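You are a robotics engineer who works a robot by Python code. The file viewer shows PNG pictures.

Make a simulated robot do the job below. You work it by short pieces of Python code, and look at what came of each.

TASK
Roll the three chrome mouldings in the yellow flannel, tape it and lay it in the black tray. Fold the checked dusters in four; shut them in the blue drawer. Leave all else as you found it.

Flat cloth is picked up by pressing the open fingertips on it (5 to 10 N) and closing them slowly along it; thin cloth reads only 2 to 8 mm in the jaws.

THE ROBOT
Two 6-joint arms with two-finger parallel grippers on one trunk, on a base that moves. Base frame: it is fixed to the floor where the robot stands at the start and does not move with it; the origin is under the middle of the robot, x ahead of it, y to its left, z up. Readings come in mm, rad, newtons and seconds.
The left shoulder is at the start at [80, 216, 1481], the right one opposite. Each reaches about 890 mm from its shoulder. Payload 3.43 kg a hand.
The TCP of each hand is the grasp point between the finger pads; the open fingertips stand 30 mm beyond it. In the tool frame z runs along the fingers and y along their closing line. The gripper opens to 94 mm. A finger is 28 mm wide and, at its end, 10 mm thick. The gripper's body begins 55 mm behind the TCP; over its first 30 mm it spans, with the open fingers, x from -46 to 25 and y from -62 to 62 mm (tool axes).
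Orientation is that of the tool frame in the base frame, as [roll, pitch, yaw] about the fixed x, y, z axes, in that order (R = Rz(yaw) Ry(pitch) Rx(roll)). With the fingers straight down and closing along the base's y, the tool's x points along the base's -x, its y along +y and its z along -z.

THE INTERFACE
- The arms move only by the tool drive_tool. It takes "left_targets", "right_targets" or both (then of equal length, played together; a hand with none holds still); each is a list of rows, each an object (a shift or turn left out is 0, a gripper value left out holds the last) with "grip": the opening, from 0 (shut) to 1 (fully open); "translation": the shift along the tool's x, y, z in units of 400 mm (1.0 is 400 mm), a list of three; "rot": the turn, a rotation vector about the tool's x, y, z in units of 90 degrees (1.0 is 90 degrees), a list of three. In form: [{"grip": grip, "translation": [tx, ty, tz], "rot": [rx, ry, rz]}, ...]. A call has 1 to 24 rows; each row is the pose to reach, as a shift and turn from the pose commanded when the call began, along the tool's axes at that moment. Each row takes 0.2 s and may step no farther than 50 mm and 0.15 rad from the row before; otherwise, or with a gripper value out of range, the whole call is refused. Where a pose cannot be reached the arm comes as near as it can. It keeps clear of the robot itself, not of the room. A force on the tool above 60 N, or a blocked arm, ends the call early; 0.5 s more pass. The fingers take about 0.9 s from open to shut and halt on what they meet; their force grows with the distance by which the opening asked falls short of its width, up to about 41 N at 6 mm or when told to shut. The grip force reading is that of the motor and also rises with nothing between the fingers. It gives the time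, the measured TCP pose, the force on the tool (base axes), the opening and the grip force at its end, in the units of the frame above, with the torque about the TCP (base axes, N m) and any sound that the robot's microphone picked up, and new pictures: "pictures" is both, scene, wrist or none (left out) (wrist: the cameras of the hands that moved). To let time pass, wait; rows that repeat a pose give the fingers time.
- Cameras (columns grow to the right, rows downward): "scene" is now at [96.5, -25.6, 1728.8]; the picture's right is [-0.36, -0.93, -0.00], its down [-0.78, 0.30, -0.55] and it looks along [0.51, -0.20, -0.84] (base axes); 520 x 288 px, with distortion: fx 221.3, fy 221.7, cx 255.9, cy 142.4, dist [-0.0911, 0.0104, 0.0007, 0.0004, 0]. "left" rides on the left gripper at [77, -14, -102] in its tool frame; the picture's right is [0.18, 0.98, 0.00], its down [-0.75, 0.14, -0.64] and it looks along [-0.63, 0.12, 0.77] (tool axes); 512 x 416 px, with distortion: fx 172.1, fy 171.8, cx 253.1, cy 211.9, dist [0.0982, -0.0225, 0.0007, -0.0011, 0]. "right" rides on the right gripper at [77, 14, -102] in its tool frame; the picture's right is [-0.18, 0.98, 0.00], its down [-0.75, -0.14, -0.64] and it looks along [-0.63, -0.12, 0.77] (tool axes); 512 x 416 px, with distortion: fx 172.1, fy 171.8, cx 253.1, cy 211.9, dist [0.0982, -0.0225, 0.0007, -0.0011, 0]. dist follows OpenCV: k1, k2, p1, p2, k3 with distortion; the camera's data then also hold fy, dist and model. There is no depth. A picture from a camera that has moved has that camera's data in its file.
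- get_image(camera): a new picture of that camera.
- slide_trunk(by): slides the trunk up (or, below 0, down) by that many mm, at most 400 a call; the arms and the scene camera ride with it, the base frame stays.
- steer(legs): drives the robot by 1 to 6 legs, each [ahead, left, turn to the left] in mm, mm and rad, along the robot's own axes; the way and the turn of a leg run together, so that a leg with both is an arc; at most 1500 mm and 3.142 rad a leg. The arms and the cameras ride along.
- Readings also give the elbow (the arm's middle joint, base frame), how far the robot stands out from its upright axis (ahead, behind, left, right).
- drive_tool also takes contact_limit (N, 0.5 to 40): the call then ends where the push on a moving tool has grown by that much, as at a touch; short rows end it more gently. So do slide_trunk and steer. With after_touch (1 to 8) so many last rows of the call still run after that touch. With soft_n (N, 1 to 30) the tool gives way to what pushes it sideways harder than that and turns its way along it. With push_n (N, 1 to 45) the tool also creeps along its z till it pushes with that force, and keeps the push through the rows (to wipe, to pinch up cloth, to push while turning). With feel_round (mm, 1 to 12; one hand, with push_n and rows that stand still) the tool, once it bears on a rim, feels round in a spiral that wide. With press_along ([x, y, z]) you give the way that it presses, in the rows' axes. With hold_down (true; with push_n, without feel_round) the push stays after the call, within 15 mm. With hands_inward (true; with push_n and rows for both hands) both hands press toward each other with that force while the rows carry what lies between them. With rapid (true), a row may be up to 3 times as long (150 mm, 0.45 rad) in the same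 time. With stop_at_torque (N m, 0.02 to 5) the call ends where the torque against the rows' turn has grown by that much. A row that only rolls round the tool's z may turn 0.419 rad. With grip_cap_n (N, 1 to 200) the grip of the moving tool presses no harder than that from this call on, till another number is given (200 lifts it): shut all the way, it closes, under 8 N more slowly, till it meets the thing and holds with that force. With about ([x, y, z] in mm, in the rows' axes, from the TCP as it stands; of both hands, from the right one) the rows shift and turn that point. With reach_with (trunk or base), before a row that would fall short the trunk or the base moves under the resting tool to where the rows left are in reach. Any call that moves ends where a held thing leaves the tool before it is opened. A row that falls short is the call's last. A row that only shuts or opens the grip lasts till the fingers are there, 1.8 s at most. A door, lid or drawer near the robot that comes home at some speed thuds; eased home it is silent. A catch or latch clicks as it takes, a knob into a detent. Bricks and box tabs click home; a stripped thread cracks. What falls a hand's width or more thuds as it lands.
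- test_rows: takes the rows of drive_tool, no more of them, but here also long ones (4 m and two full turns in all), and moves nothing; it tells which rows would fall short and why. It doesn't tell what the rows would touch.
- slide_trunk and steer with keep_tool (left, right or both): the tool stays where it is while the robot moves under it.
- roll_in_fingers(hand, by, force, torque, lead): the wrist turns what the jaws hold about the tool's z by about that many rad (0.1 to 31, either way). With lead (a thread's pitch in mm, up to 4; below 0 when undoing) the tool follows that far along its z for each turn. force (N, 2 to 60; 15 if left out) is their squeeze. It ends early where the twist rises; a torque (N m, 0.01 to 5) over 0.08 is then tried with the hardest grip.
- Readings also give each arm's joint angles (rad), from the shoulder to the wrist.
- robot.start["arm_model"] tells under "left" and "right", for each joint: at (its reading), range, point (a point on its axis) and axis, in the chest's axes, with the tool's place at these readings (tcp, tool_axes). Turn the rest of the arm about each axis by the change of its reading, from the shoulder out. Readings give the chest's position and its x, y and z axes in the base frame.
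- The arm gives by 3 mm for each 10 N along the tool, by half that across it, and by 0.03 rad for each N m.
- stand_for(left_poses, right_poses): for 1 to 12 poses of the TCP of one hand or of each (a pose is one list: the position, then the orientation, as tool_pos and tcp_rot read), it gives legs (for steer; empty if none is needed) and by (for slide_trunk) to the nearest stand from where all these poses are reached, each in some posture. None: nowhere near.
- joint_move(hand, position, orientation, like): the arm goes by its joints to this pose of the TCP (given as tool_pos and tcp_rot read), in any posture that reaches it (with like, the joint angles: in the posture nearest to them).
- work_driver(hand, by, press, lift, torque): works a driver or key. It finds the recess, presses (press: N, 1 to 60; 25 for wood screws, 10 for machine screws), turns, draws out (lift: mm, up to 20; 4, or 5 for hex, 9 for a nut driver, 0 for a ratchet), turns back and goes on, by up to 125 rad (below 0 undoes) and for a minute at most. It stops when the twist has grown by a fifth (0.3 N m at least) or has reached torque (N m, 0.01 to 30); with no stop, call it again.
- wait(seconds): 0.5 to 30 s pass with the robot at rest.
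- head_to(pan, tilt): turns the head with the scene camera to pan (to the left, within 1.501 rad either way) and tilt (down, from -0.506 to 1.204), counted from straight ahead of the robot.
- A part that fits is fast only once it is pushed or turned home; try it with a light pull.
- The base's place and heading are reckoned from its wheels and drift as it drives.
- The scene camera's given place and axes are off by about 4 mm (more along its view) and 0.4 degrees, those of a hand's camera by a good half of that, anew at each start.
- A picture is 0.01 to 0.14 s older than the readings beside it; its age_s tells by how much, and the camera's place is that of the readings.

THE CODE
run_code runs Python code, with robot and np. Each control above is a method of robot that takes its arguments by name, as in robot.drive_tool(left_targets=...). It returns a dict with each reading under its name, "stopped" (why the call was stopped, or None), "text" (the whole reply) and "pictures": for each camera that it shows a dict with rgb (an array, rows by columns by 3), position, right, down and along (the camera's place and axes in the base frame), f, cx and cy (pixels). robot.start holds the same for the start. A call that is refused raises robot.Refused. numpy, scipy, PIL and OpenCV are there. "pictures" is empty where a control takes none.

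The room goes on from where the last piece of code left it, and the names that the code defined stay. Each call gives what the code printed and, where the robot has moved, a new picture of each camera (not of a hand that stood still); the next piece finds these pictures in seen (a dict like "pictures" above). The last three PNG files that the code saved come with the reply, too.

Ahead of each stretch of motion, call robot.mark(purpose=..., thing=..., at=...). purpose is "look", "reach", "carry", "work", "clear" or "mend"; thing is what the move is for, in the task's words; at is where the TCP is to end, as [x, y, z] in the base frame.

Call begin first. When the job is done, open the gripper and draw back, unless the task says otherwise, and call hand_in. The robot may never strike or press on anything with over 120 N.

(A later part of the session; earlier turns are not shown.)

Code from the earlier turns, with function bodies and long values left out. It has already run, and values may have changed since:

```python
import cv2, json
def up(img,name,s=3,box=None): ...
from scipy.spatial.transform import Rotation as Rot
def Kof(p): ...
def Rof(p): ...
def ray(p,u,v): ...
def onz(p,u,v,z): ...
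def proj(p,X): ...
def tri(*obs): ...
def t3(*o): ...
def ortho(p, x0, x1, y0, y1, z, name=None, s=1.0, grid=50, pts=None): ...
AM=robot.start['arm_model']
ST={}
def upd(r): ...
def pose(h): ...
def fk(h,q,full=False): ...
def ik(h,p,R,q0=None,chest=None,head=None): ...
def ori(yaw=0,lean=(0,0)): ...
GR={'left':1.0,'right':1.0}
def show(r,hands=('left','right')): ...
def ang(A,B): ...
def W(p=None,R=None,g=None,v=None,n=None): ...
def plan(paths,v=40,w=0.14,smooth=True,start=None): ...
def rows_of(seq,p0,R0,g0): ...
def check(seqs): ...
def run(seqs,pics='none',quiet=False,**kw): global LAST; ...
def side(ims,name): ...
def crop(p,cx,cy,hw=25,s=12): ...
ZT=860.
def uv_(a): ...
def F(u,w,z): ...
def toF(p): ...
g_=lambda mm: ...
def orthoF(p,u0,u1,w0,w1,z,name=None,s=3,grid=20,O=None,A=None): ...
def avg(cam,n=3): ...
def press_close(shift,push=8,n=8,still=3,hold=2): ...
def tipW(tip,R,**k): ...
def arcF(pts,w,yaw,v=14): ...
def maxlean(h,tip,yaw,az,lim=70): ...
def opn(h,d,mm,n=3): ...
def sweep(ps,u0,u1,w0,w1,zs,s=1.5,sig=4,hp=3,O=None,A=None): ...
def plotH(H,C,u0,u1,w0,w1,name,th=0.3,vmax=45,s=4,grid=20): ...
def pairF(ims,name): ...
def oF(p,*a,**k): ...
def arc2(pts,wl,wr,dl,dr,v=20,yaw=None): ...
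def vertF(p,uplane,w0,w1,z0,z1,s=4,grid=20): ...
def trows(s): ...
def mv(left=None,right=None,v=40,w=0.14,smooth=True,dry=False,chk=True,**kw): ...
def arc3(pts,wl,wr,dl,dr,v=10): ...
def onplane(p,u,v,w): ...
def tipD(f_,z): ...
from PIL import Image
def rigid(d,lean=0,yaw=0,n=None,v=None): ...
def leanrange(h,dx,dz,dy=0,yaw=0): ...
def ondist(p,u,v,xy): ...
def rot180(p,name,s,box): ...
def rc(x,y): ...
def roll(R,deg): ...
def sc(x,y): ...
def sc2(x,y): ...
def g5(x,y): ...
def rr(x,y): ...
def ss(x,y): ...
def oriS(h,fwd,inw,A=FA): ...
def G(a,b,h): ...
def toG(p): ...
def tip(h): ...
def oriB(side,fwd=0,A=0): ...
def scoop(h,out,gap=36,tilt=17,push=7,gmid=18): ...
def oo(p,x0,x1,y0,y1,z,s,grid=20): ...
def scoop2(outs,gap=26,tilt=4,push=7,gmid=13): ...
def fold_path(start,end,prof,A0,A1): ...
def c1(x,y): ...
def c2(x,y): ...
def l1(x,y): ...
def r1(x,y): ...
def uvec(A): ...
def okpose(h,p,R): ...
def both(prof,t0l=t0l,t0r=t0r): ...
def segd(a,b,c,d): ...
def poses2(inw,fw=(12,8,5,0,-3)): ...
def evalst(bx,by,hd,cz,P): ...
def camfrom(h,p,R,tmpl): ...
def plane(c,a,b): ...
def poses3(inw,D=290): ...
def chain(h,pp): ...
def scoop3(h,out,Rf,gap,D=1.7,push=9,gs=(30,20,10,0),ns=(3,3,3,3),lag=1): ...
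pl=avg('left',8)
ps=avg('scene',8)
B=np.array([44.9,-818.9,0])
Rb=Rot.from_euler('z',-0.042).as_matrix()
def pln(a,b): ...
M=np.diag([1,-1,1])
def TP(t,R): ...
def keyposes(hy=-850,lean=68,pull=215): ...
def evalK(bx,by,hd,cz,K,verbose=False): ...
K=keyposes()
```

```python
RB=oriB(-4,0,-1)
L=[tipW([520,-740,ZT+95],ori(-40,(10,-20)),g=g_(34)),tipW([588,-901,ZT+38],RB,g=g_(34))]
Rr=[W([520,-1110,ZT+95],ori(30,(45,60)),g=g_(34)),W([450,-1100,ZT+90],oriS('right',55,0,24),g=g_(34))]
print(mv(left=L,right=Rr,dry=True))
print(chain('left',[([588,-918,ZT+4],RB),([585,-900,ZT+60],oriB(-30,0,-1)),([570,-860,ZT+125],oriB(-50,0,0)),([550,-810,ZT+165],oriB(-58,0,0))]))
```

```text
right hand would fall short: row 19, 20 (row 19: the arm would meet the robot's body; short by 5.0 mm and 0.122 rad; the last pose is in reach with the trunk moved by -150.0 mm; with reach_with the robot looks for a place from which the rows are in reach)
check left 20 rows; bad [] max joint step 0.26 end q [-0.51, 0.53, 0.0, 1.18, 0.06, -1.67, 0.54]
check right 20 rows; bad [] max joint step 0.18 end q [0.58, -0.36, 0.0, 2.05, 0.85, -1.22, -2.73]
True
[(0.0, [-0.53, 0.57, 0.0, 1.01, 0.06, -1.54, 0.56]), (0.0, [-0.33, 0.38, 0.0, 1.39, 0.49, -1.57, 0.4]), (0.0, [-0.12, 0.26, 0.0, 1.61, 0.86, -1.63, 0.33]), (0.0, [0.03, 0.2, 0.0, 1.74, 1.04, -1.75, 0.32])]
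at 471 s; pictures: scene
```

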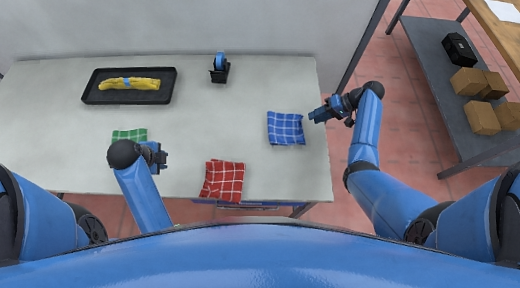

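```python
def rel(st,p,R):
    """pose for stand st -> the same robot-relative pose at the present stand"""
    bx,by,bh=ST['robot x, y, heading'];Q=Rot.from_euler('z',bh-np.radians(st[2])).as_matrix()
    dz=ST['chest position'][2]-st[3] if len(st)>3 else 0
    return Q@(np.array(p)-[st[0],st[1],0])+[bx,by,dz],Q@R
def tst(st,h,P):
    S=[(*rel(st,p,R),GR[h]) for p,R in P]
    return robot.test_rows(**{h+'_targets':rows_of(S,*pose(h),GR[h])})['text'][:230]
def hposes(hy,lean,inw,pull=215):
    Rh=oriS('right',lean,inw,-3.5);hx=282+(hy+794)*0.06
    return [TP([hx+10-d,hy+d*.06,771],Rh) for d in (40,0,50,100,140,180,pull)]
for st in [(-100,-530,-30),(-110,-560,-22),(-120,-620,-10)]:
    for hy,lean,inw in [(-880,68,-25),(-850,68,-25),(-820,68,-15),(-794,65,0),(-850,65,0)]:
        print(st,hy,lean,inw,tst(st,'right',hposes(hy,lean,inw)))
    K=keyposes()
    for k in ('blue','greenP','greenL','redP','redL'): print('   ',k,tst(st,*K[k]))
```

```text
(-100, -530, -30) -880 68 -25 every row is in reach
(-100, -530, -30) -850 68 -25 every row is in reach
(-100, -530, -30) -820 68 -15 every row is in reach
(-100, -530, -30) -794 65 0 right hand would fall short: row 1, 2, 3, 4, 5, 6, 7 (row 1: joint 6 at its end (1 is at the shoulder); short by 11.0 mm and 0.105 rad; no clear posture reaches the last pose from here; it does with the base 100.0 mm ahead and 0.0
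(-100, -530, -30) -850 65 0 right hand would fall short: row 1, 2, 3, 4, 5, 6, 7 (row 1: joint 6 at its end (1 is at the shoulder); short by 12.0 mm and 0.122 rad; no clear posture reaches the last pose from here; it does with the base 100.0 mm ahead and 0.0
    blue every row is in reach
    greenP left hand would fall short: row 2 (row 2: joint 5 at its end (1 is at the shoulder); short by 18.0 mm and 0.052 rad; the last pose is in reach with the trunk moved by 50.0 mm; with reach_with the robot looks for a place from which
    greenL every row is in reach
    redP every row is in reach
    redL every row is in reach
(-110, -560, -22) -880 68 -25 right hand would fall short: row 7 (row 7: joint 1 at its end (1 is at the shoulder); short by 4.0 mm and 0.0 rad; no clear posture reaches the last pose from here; it does with the base 71.0 mm ahead and 71.0 to the left; it does
(-110, -560, -22) -850 68 -25 right hand would fall short: row 6, 7 (row 6: the arm would meet the robot's body; short by 31.0 mm and 0.0 rad; no clear posture reaches the last pose from here; it does with the base 71.0 mm ahead and 71.0 to the left; it does w
(-110, -560, -22) -820 68 -15 right hand would fall short: row 7 (row 7: joint 1 at its end (1 is at the shoulder); short by 18.0 mm and 0.0 rad; no clear posture reaches the last pose from here; it does with the base 71.0 mm ahead and 71.0 to the left; it doe
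(-110, -560, -22) -794 65 0 right hand would fall short: row 1, 7 (row 1: the arm can't take that pose from this posture; short by 14.0 mm and 0.122 rad; no clear posture reaches the last pose from here; it does with the base 100.0 mm ahead and 0.0 to the le
(-110, -560, -22) -850 65 0 right hand would fall short: row 1, 2, 3, 4, 5, 6, 7 (row 1: joint 6 at its end (1 is at the shoulder); short by 11.0 mm and 0.105 rad; another posture of the arm reaches the last pose; with reach_with the robot looks for a place 
    blue every row is in reach
    greenP every row is in reach
    greenL every row is in reach
    redP every row is in reach
    redL every row is in reach
(-120, -620, -10) -880 68 -25 right hand would fall short: row 5, 6, 7 (row 5: the arm would meet the robot's body; short by 29.0 mm and 0.0 rad; no clear posture reaches the last pose from here; it does with the base 71.0 mm ahead and 71.0 to the left; it doe
(-120, -620, -10) -850 68 -25 right hand would fall short: row 4, 5, 6, 7 (row 4: the arm would meet the robot's body; short by 9.0 mm and 0.0 rad; no clear posture reaches the last pose from here; it does with the base 0.0 mm ahead and 100.0 to the left; it d
(-120, -620, -10) -820 68 -15 right hand would fall short: row 4, 5, 6, 7 (row 4: the arm would meet the robot's body; short by 15.0 mm and 0.0 rad; no clear posture reaches the last pose from here; it does with the base 0.0 mm ahead and 100.0 to the left; it 
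(-120, -620, -10) -794 65 0 right hand would fall short: row 5, 6, 7 (row 5: the arm would meet the robot's body; short by 33.0 mm and 0.0 rad; no clear posture reaches the last pose from here; it does with the base 71.0 mm ahead and 71.0 to the left; it doe
(-120, -620, -10) -850 65 0 right hand would fall short: row 6, 7 (row 6: joint 1 at its end (1 is at the shoulder); short by 21.0 mm and 0.0 rad; another posture of the arm reaches the last pose; with reach_with the robot looks for a place from which the ro
    blue every row is in reach
    greenP every row is in reach
    greenL every row is in reach
    redP every row is in reach
    redL every row is in reach
at 471 s; pictures: scene
```

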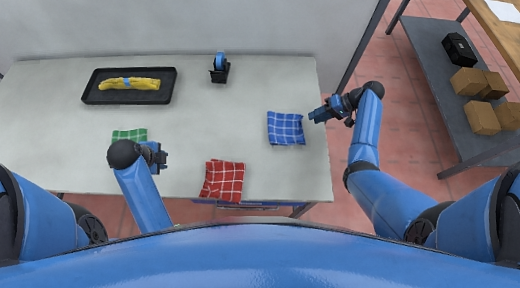

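```python
S2=(-100,-530,-30)
pw,Rw=rel(S2,[160,-940,955],oriS('right',55,-22,-3.5))
L=[tipW([520,-740,ZT+95],ori(-40,(10,-20)),g=g_(34)),tipW([588,-901,ZT+38],RB,g=g_(34))]
R0_=pose('right')[1];Rm=R0_@Rot.from_rotvec(Rot.from_matrix(R0_.T@Rw).as_rotvec()*.55).as_matrix()
Rr=[W([520,-1090,ZT+100],Rm,g=g_(34)),W(pw,Rw,g=g_(34))]
print(pw);ok=mv(left=L,right=Rr,dry=True)
robot.mark(purpose='reach',thing='blue checked duster',at=L[-1]['p'].tolist())
mv(left=L,right=Rr,v=42)
pl=avg('left',5);a=oo(pl,490,690,-980,-850,866,5,10);print(tip('left'))
```

```text
[  465.23707528 -1061.83361881   955.        ]
every row is in reach
check left 18 rows; bad [] max joint step 0.18 end q [-0.51, 0.53, 0.0, 1.18, 0.06, -1.67, 0.54]
check right 18 rows; bad [] max joint step 0.15 end q [0.06, -0.5, 0.0, 2.12, 0.1, -0.62, -1.94]
t 475.1 stopped: None
  left [587.1, -898.2, 928.8] [-3.07, 0.0, 3.126] F [-0.6, 1.3, 1.2] open 33.3 gf 0.0 q [-0.51, 0.52, 0.0, 1.19, 0.06, -1.68, 0.54]
  right [464.5, -1061.5, 954.6] [-2.143, -0.222, -1.468] F [0.9, -2.6, 2.6] open 33.0 gf 0.1 q [0.06, -0.5, 0.0, 2.12, 0.1, -0.61, -1.95]
  >> left joints allow a turn about the tool's z of: [3.491, -2.443] | right joints allow a turn about the tool's z of: [4.887, -1.047]
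[ 587.06654037 -900.34568447  898.87684979]
at 475 s; pictures: scene, right, left, _t.png
```

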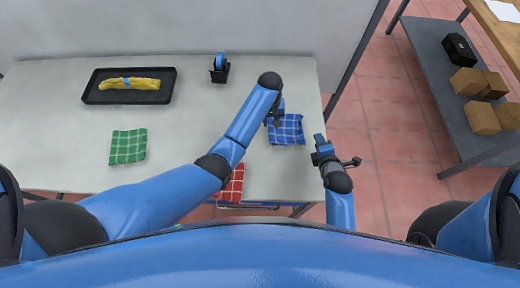

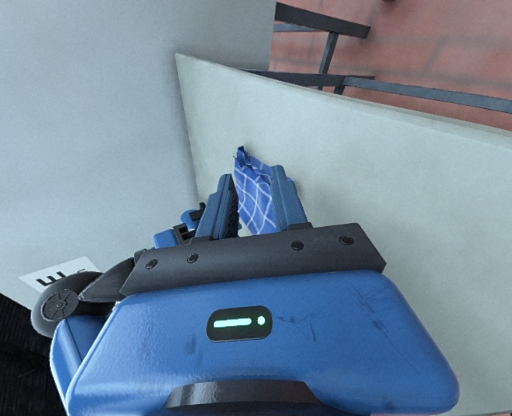

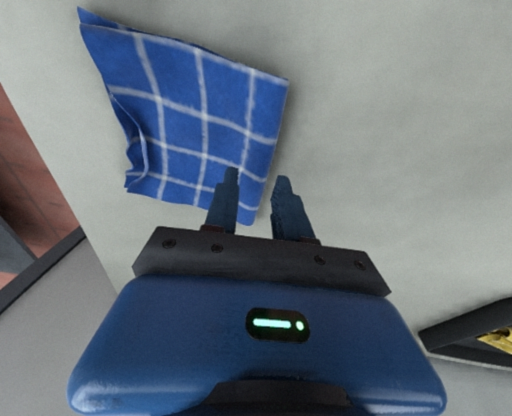

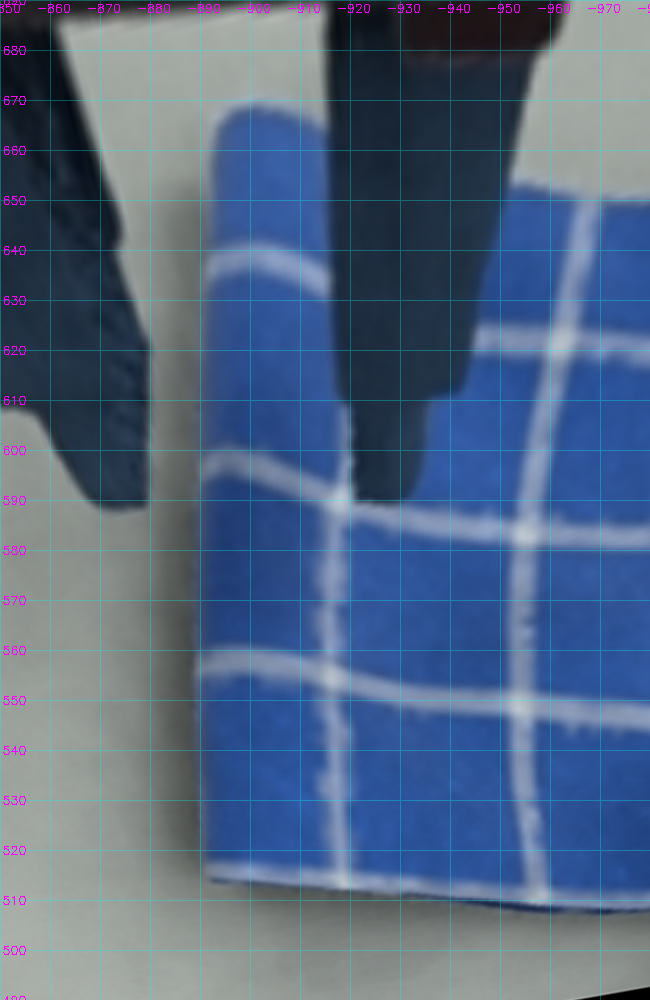

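```python
robot.mark(purpose='reach',thing='blue checked duster',at=[587,-902,ZT+38])
mv(left=[tipW([587,-903,ZT+22],oriB(-3.5,0,-1),g=g_(38),n=2),tipW([587,-903.5,ZT+8],oriB(-3.5,0,-1),n=2)],smooth=False)
scoop3('left',uvec(89),lambda t:oriB(-t,0,-1),38,D=2.7,push=7,gs=(26,14,0),ns=(3,3,3))
print(tip('left'))
pl=avg('left',5);up(pl['rgb'],'z.png',4,(60,0,380,270))
```

```text
t 476.3 stopped: None
  left [587.5, -901.7, 898.0] [-3.079, 0.002, 3.124] F [0.2, 0.3, 0.6] open 38.4 gf 0.1 q [-0.51, 0.54, 0.0, 1.07, 0.05, -1.58, 0.54]
  >> left joints allow a turn about the tool's z of: [3.491, -2.443]
t 484.5 stopped: None
  left [588.0, -916.6, 892.9] [-2.981, 0.002, 3.122] F [1.6, 1.1, 6.9] open 4.5 gf 41.4 q [-0.5, 0.54, 0.0, 1.05, 0.14, -1.5, 0.52]
  >> left joints allow a turn about the tool's z of: [3.491, -2.443]
[ 587.96523469 -921.39733752  863.28607854]
at 484 s; pictures: scene, left, z.png
```

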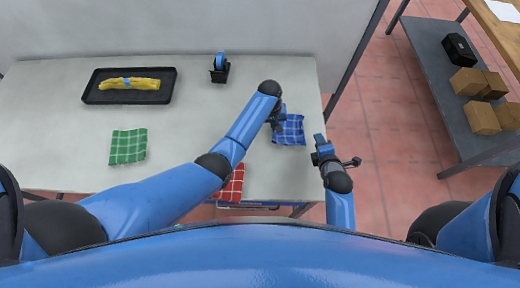

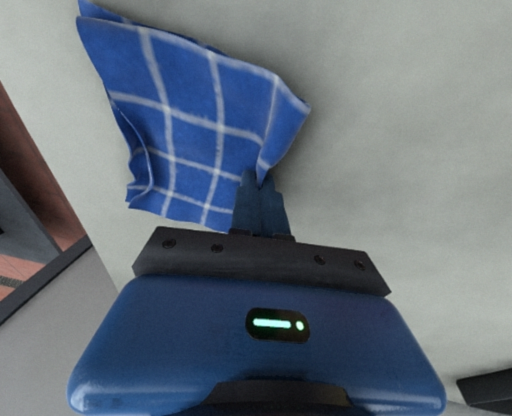

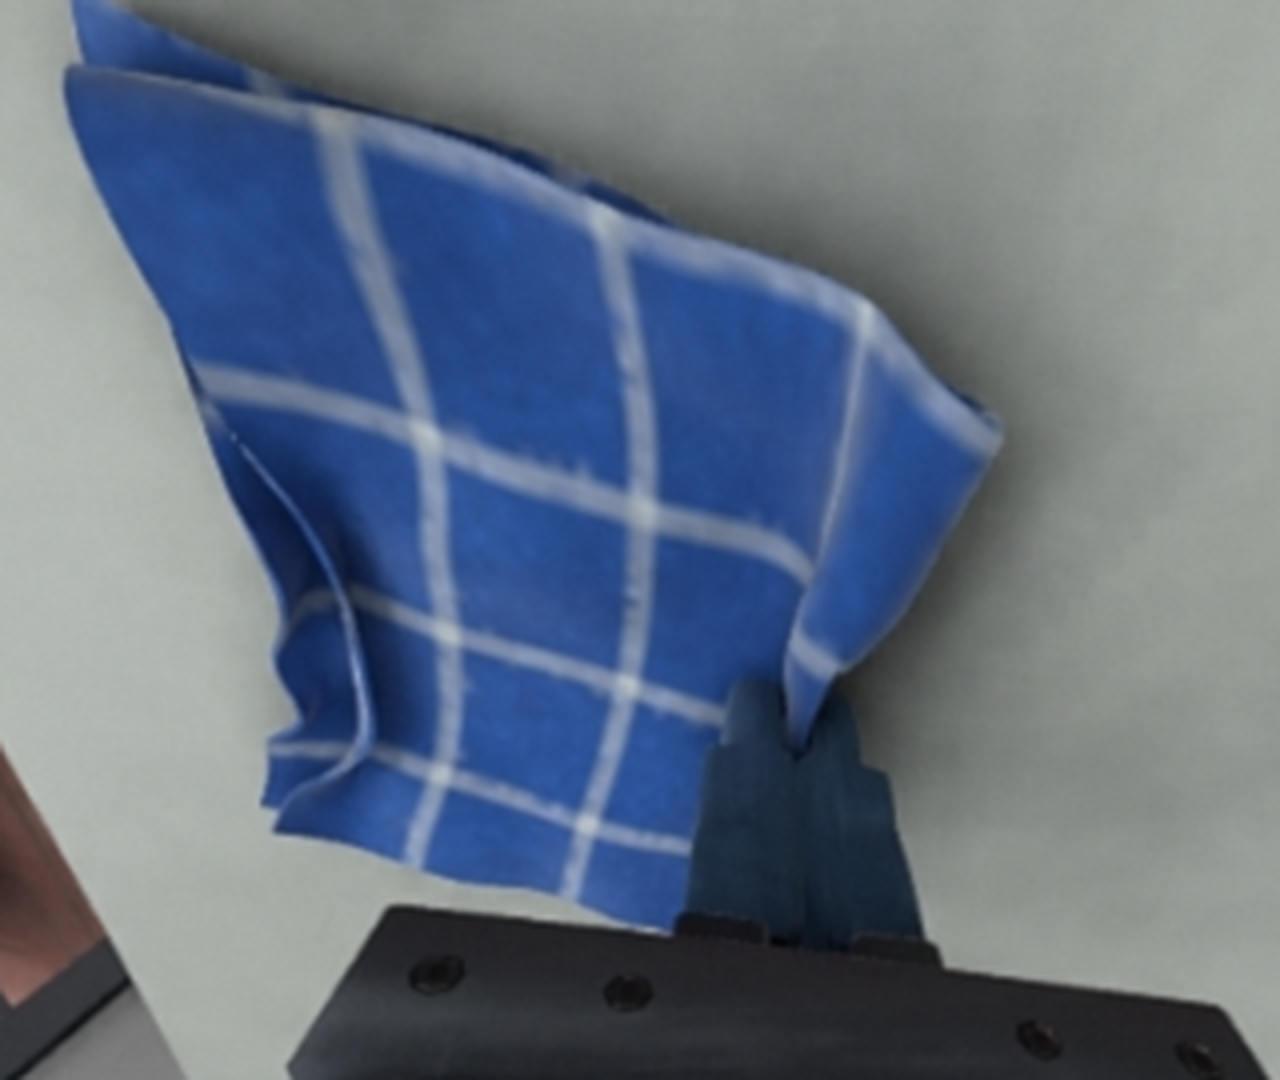

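```python
P=[tipW([588,-918,ZT+25],oriB(-18,0,-1)),tipW([584,-900,ZT+75],oriB(-38,0,-1)),tipW([570,-865,ZT+130],oriB(-52,0,0)),tipW([550,-820,ZT+165],oriB(-58,0,0))]
print(mv(left=P,dry=True,v=25))
robot.mark(purpose='carry',thing='blue checked duster',at=P[-1]['p'].tolist())
mv(left=P,v=25)
pl=avg('left',5);up(pl['rgb'],'z.png',4,(20,0,380,290))
ps=avg('scene',4);up(ps['rgb'],'s.png',8,(190,60,350,170))
```

```text
every row is in reach
check left 11 rows; bad [] max joint step 0.12 end q [0.01, 0.2, 0.0, 1.73, 1.03, -1.73, 0.33]
True
t 487.1 stopped: None
  left [549.3, -794.5, 1038.6] [-2.135, -0.002, 3.14] F [-1.0, -0.5, 1.0] open 3.8 gf 40.7 q [0.0, 0.2, 0.0, 1.73, 1.03, -1.73, 0.32]
  >> left joints allow a turn about the tool's z of: [3.316, -2.618]
at 488 s; pictures: scene, left, z.png, s.png
```

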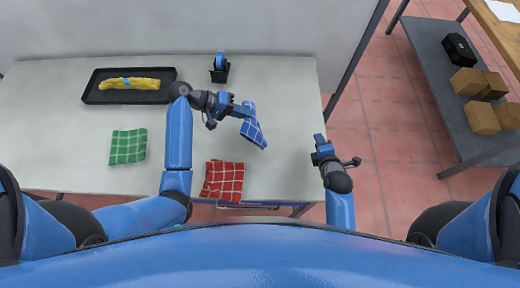

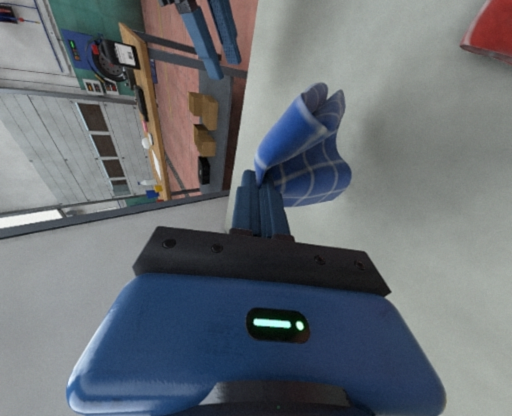

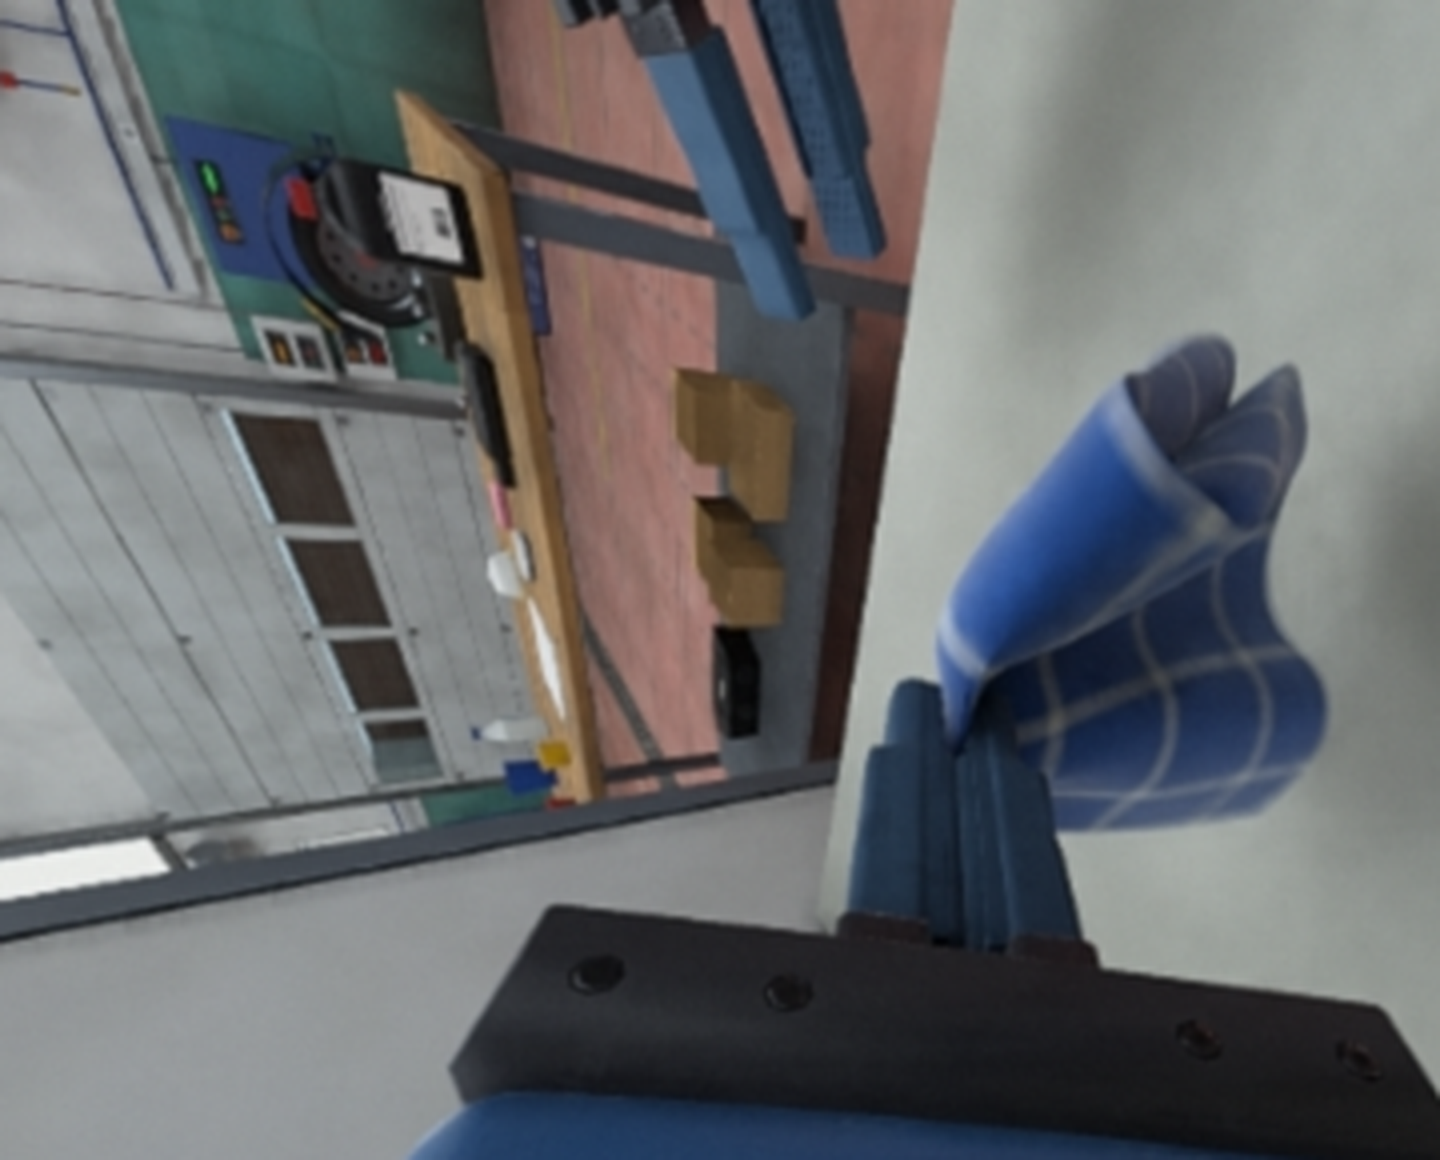

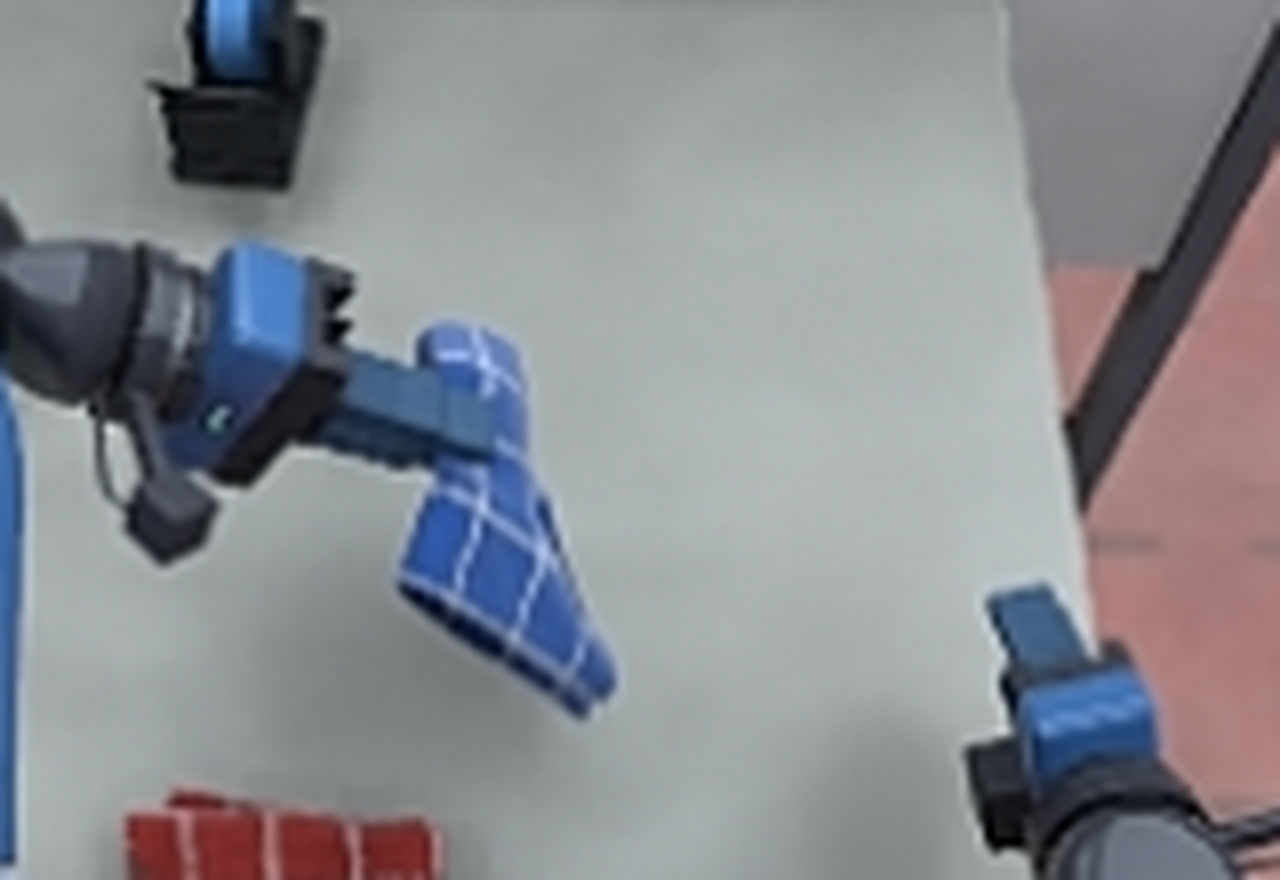

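```python
bx,by,bh=ST['robot x, y, heading'];th=np.radians(S2[2])-bh
d=Rot.from_euler('z',-bh).as_matrix()[:2,:2]@np.array([S2[0]-bx,S2[1]-by])
V=np.array([[np.sin(th),-(1-np.cos(th))],[1-np.cos(th),np.sin(th)]])/th
leg=[*np.linalg.solve(V,d).round(0).tolist(),round(float(th),3)];print(leg)
robot.mark(purpose='reach',thing='blue drawer',at=[160,-940,955])
r=robot.steer(legs=[leg]);show(r);print(ST['robot x, y, heading'],ST['chest position'])
ps2=avg('scene',8);Image.fromarray(ps2['rgb']).resize((1560,864),Image.LANCZOS).save('s.png')
pr=avg('right',6);Image.fromarray(pr['rgb']).resize((1536,1248),Image.LANCZOS).save('r.png')
```

```text
[-222.0, 239.0, -0.482]
t 490.6 stopped: None
  left [356.7, -740.3, 1037.8] [-2.136, -0.004, 2.672] F [-0.9, 0.9, 3.1] open 3.8 gf 40.6 q [0.0, 0.2, 0.0, 1.73, 1.03, -1.73, 0.33]
  right [160.5, -939.5, 953.9] [-2.145, -0.218, -1.937] F [-0.7, -1.4, 3.3] open 33.0 gf 0.2 q [0.06, -0.5, 0.0, 2.12, 0.1, -0.61, -1.95]
[-106.5, -533.4, -0.515] [-104.8, -531.5, 1420.0]
at 491 s; pictures: scene, right, left, s.png, r.png
```

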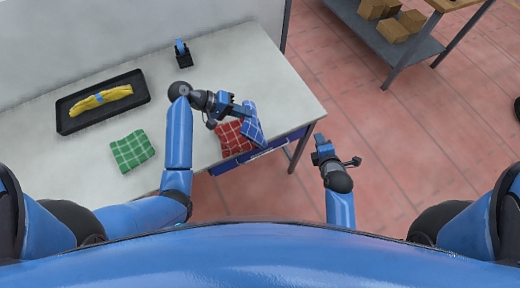

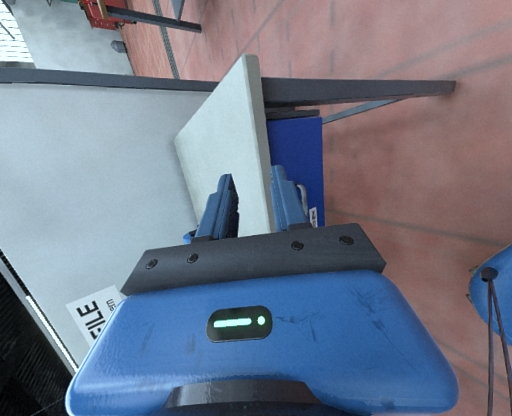

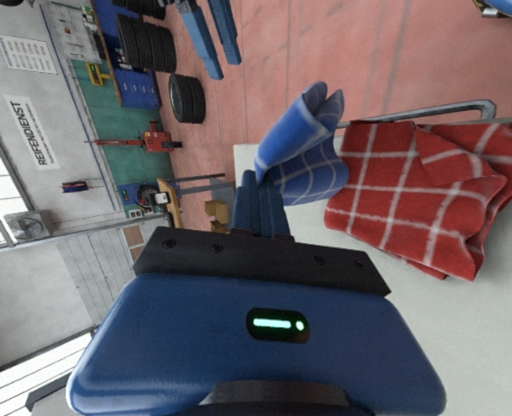

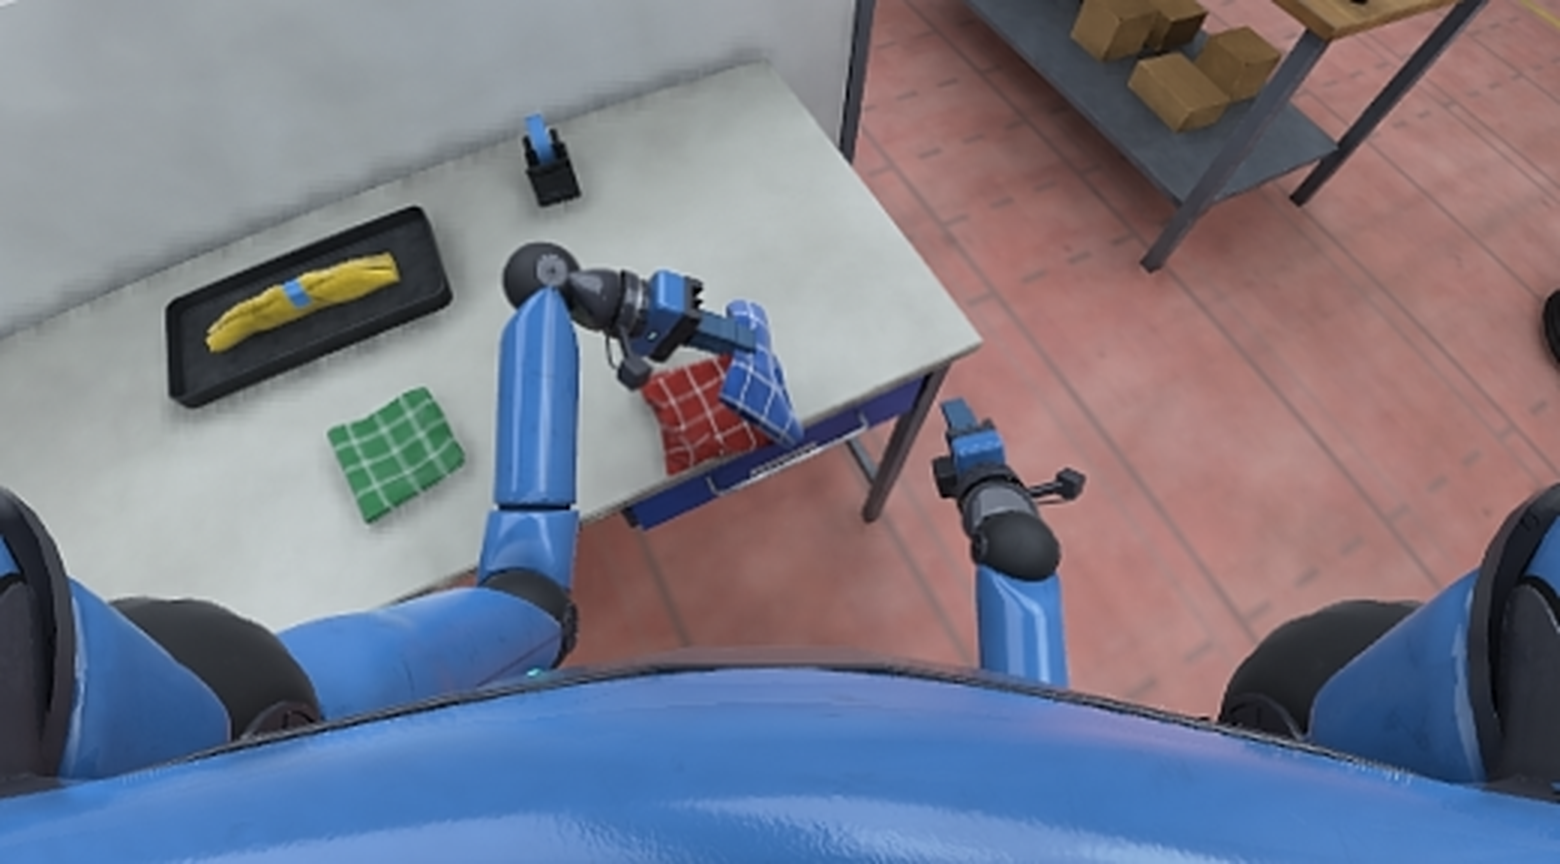

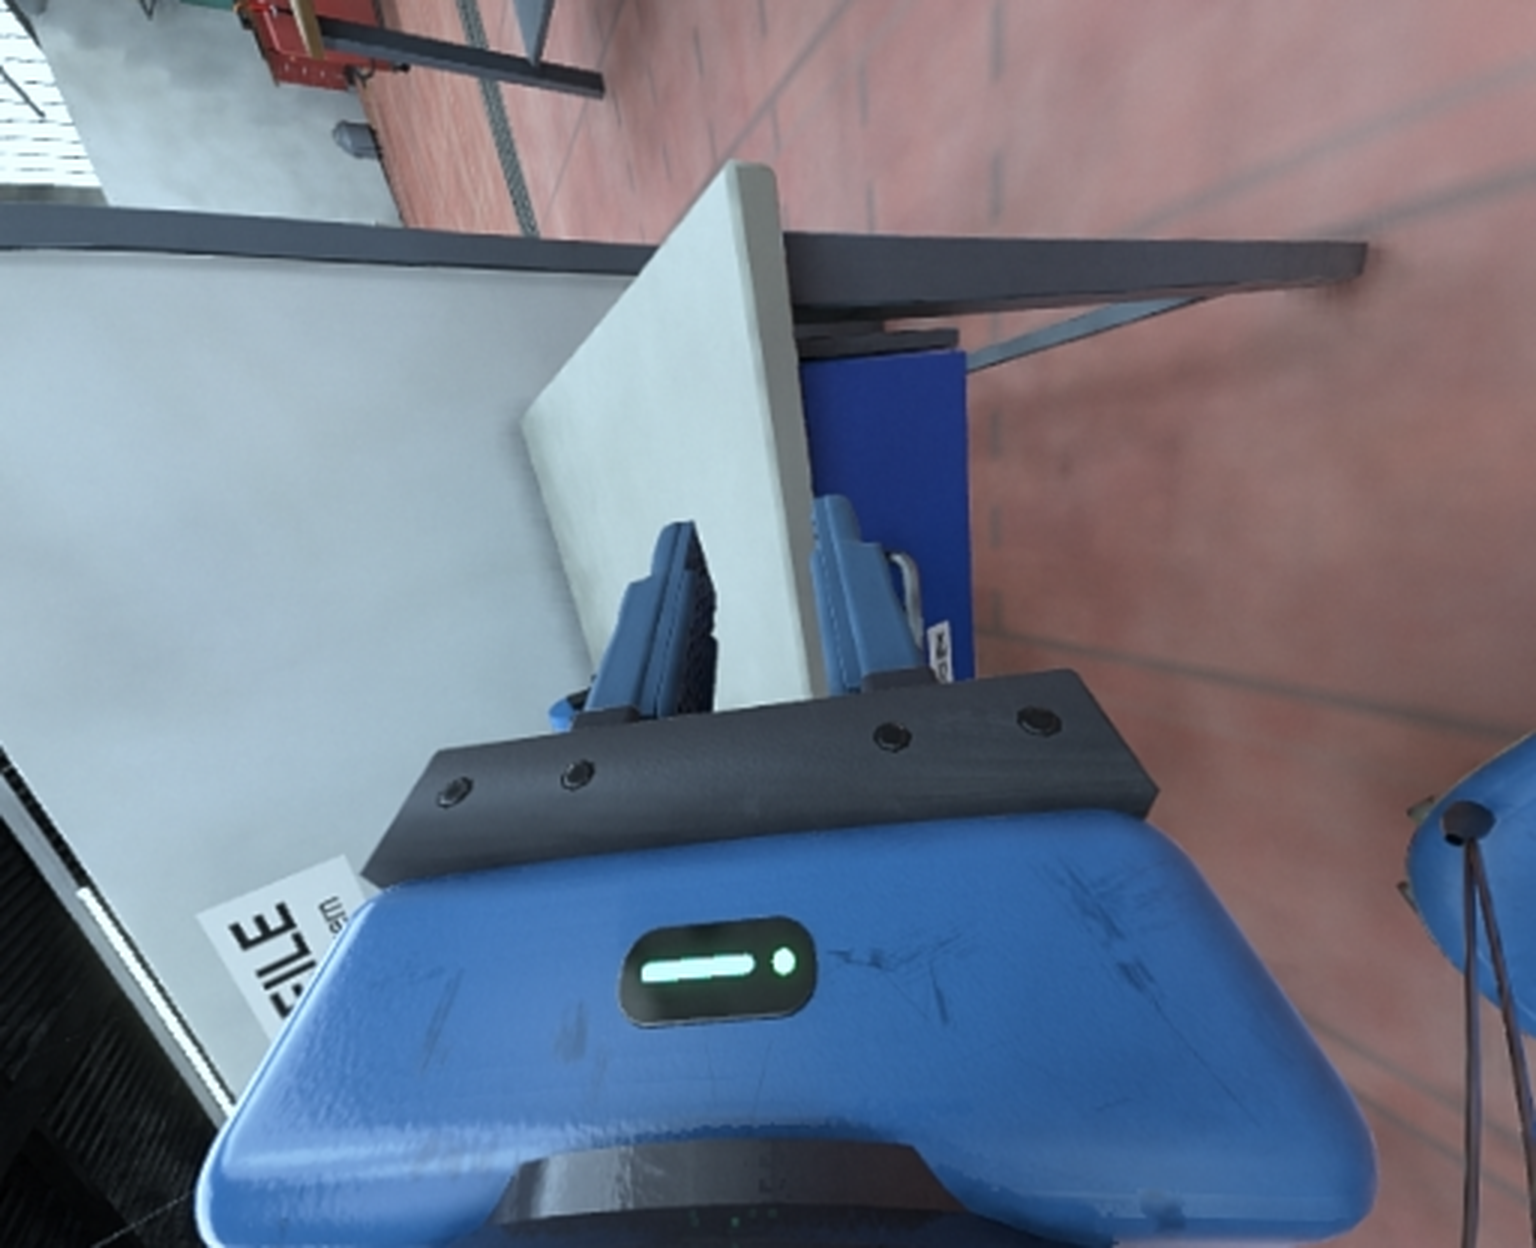

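```python
pl=avg('left',8)
up(ps2['rgb'],'s.png',12,(200,105,330,185))
up(pr['rgb'],'r.png',8,(240,100,350,240))
up(pl['rgb'],'z.png',6,(310,80,512,200))
```

```text
at 492 s; pictures: s.png, r.png, z.png
```

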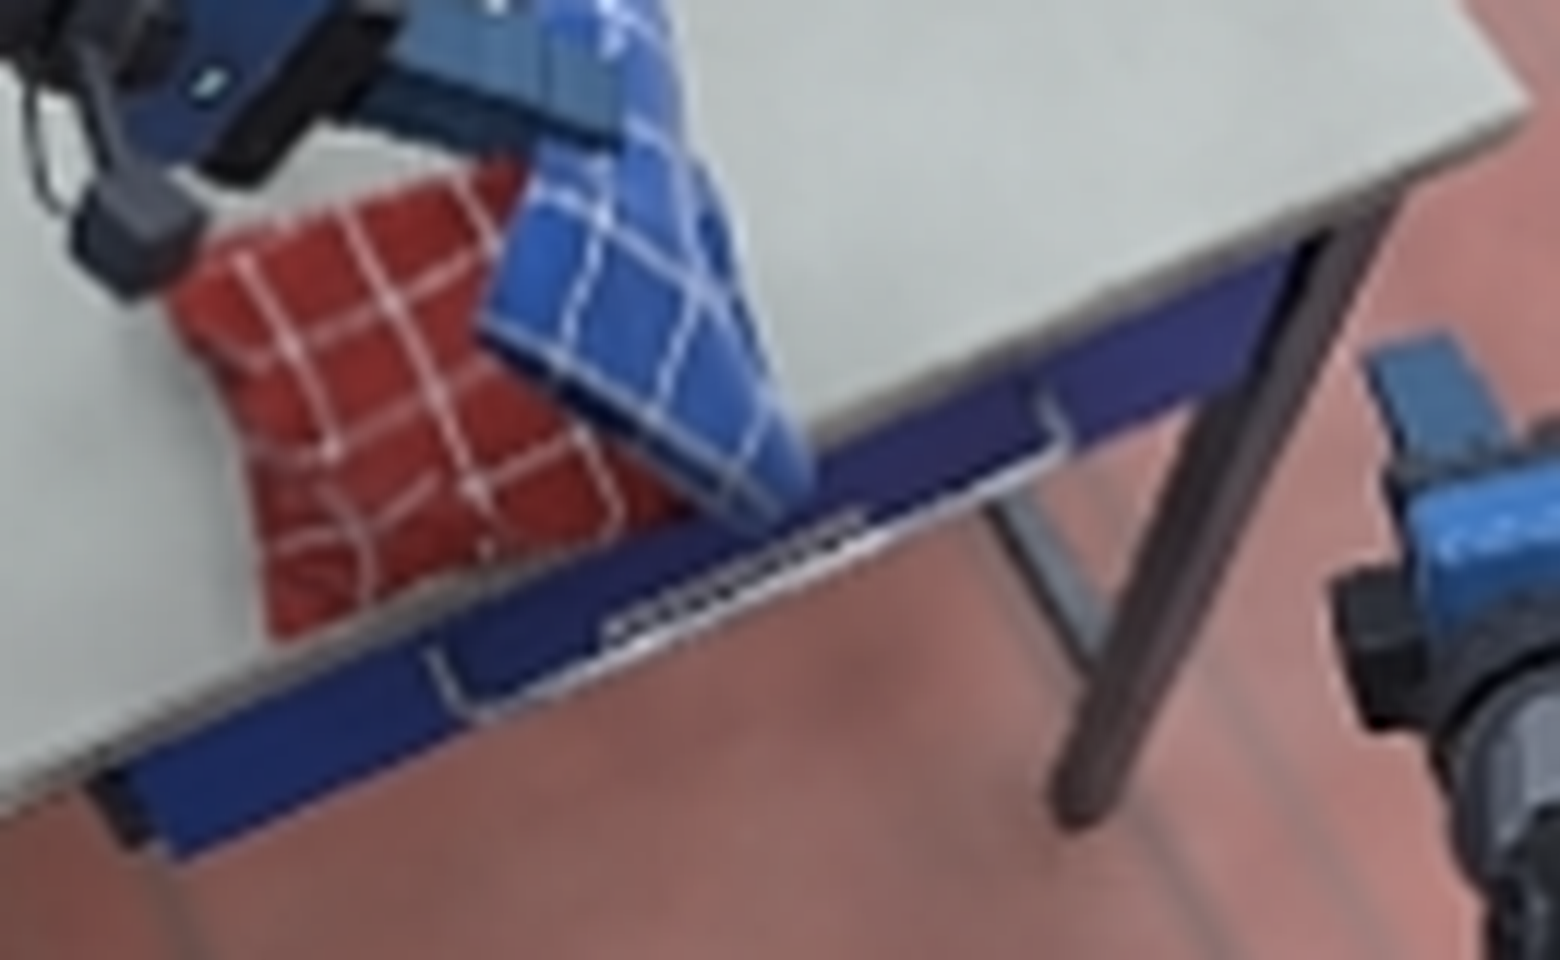

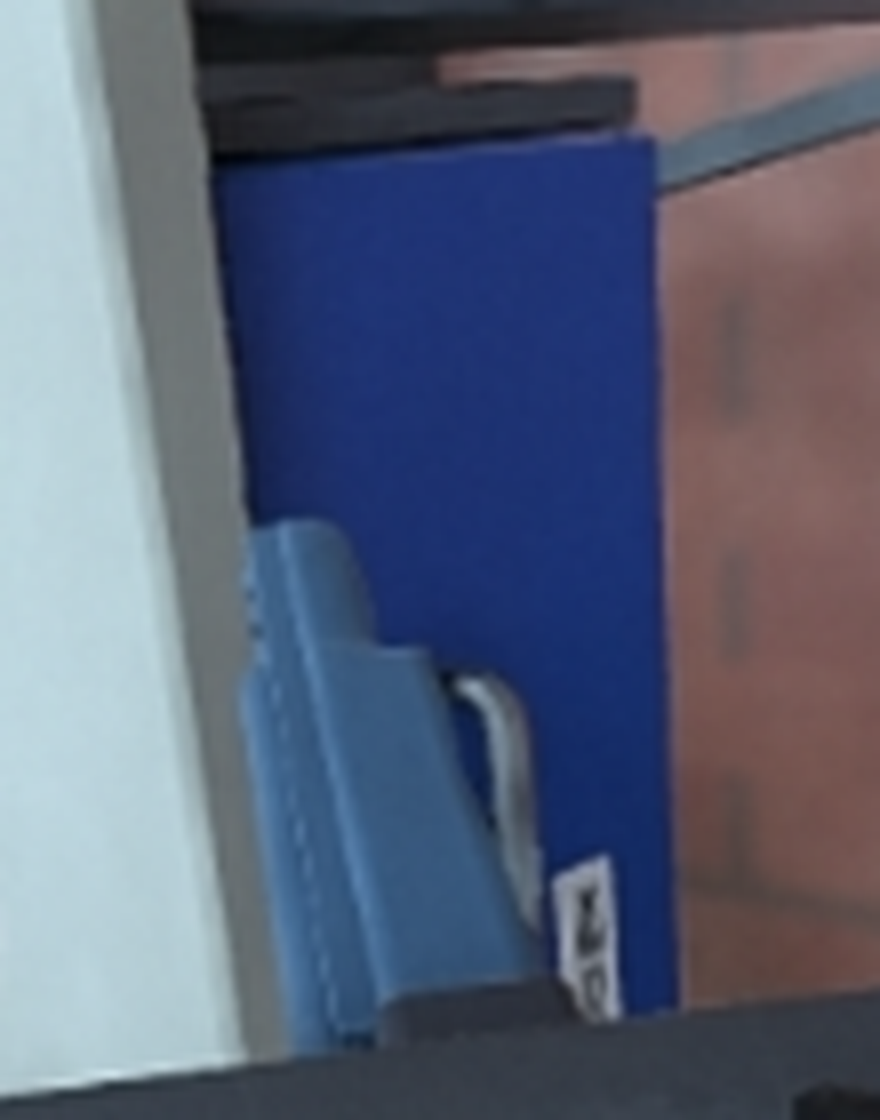

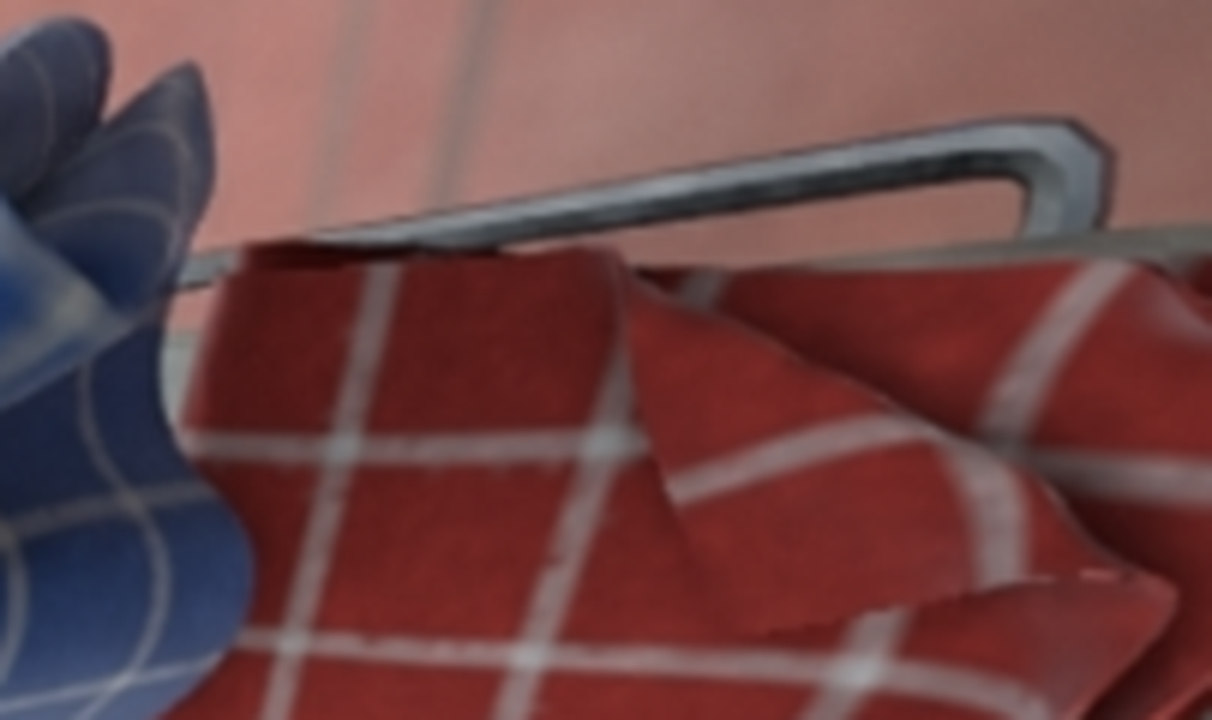

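```python
S_=lambda u,v:(ps2,200+u/12-.46,105+v/12-.46)
R_=lambda u,v:(pr,240+u/8-.44,100+v/8-.44)
L_=lambda u,v:(pl,310+u/6-.42,80+v/6-.42)
print('right bend',tri(S_(1066,444),R_(507,715)))
print('right foot',tri(S_(1043,395),R_(455,684)))
print('left bend',tri(S_(470,718),L_(1062,152)))
print('front br',tri((ps2,905/3,412/3),R_(654,138)))
print('bench corner',tri(S_(1528,98),(pr,732/3,162/3)),onz(ps2,*S_(1528,98)[1:],860))
for z in (765,775,785): print(z,[np.round(onz(ps2,*S_(*q)[1:],z)).tolist() for q in ((470,718),(432,652),(1066,444),(1043,395))])
for z in (700,720): print(z,np.round(onz(ps2,*S_(178,860)[1:],z)))
print([np.round(onz(ps2,*S_(*q)[1:],860)).tolist() for q in ((0,780),(850,412),(1528,98))])
print('stay anchor',[ (Rot.from_euler('z',.515).as_matrix()@(np.array(onz(pr,1468/3,825/3,z))-[-106.5,-533.4,0])).round(0) for z in (250,300)])
```

```text
right bend (array([ 276.7, -907.3,  787.8]), [1.1, 1.1])
right foot (array([ 300.1, -913.2,  780.5]), [1.7, 1.7])
left bend (array([ 291.3, -674.8,  787.2]), [5.9, 5.9])
front br (array([  301.8, -1021.3,   689.8]), [5.4, 5.4])
bench corner (array([  288.7, -1104.6,   855.4]), [1.9, 1.9]) [  287.01192792 -1103.83079929   860.        ]
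765 [[299.0, -671.0, 765.0], [328.0, -671.0, 765.0], [285.0, -917.0, 765.0], [307.0, -921.0, 765.0]]
775 [[295.0, -670.0, 775.0], [324.0, -670.0, 775.0], [282.0, -913.0, 775.0], [303.0, -917.0, 775.0]]
785 [[291.0, -669.0, 785.0], [320.0, -669.0, 785.0], [279.0, -909.0, 785.0], [300.0, -913.0, 785.0]]
700 [ 325. -556.  700.]
720 [ 318. -557.  720.]
[[319.0, -520.0, 860.0], [298.0, -823.0, 860.0], [287.0, -1104.0, 860.0]]
stay anchor [array([221., 136., 250.]), array([229., 108., 300.])]
at 492 s; pictures: none, as the robot has not moved
```

```python
RH=oriS('right',74,-20,-3);bar=np.array([282,-850,785.]);dn=uvec(-3)
tg=bar+RH[:,2]*10
full=[tipW(tg-RH[:,2]*60+[-10,-10,35],RH,g=g_(28)),tipW(tg-RH[:,2]*38,RH),tipW(tg,RH),tipW(tg-dn*215,RH)]
print(mv(right=full,dry=True))
P=full[:2]
robot.mark(purpose='reach',thing='blue drawer',at=(tg-30*RH[:,2]).tolist())
mv(right=P,v=40)
pr2=avg('right',6)
im=cv2.resize(pr2['rgb'][40:280,140:380],None,fx=5,fy=5,interpolation=cv2.INTER_CUBIC)
for y in range(-910,-780,10):
    u,v=proj(pr2,np.array([[282+(y+850)*.052,y,785]]))[0];cv2.circle(im,(int((u+.5-140)*5),int((v+.5-40)*5)),4,(255,255,0),1)
Image.fromarray(im).save('r.png');print(tip('right'))
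```

```text
every row is in reach
check right 14 rows; bad [] max joint step 0.76 end q [-1.07, -0.61, 0.0, 1.36, -1.85, -0.98, 0.73]
True
t 494.8 stopped: None
  right [230.1, -826.7, 800.3] [-1.836, -0.096, -1.962] F [-1.3, -1.6, 4.6] open 29.1 gf 0.0 q [-0.56, -0.25, 0.0, 1.24, -2.1, -0.53, 0.63]
  >> right joints allow a turn about the tool's z of: [2.269, -3.665]
[ 256.57654601 -838.43588796  792.4730309 ]
at 495 s; pictures: scene, right, r.png
```

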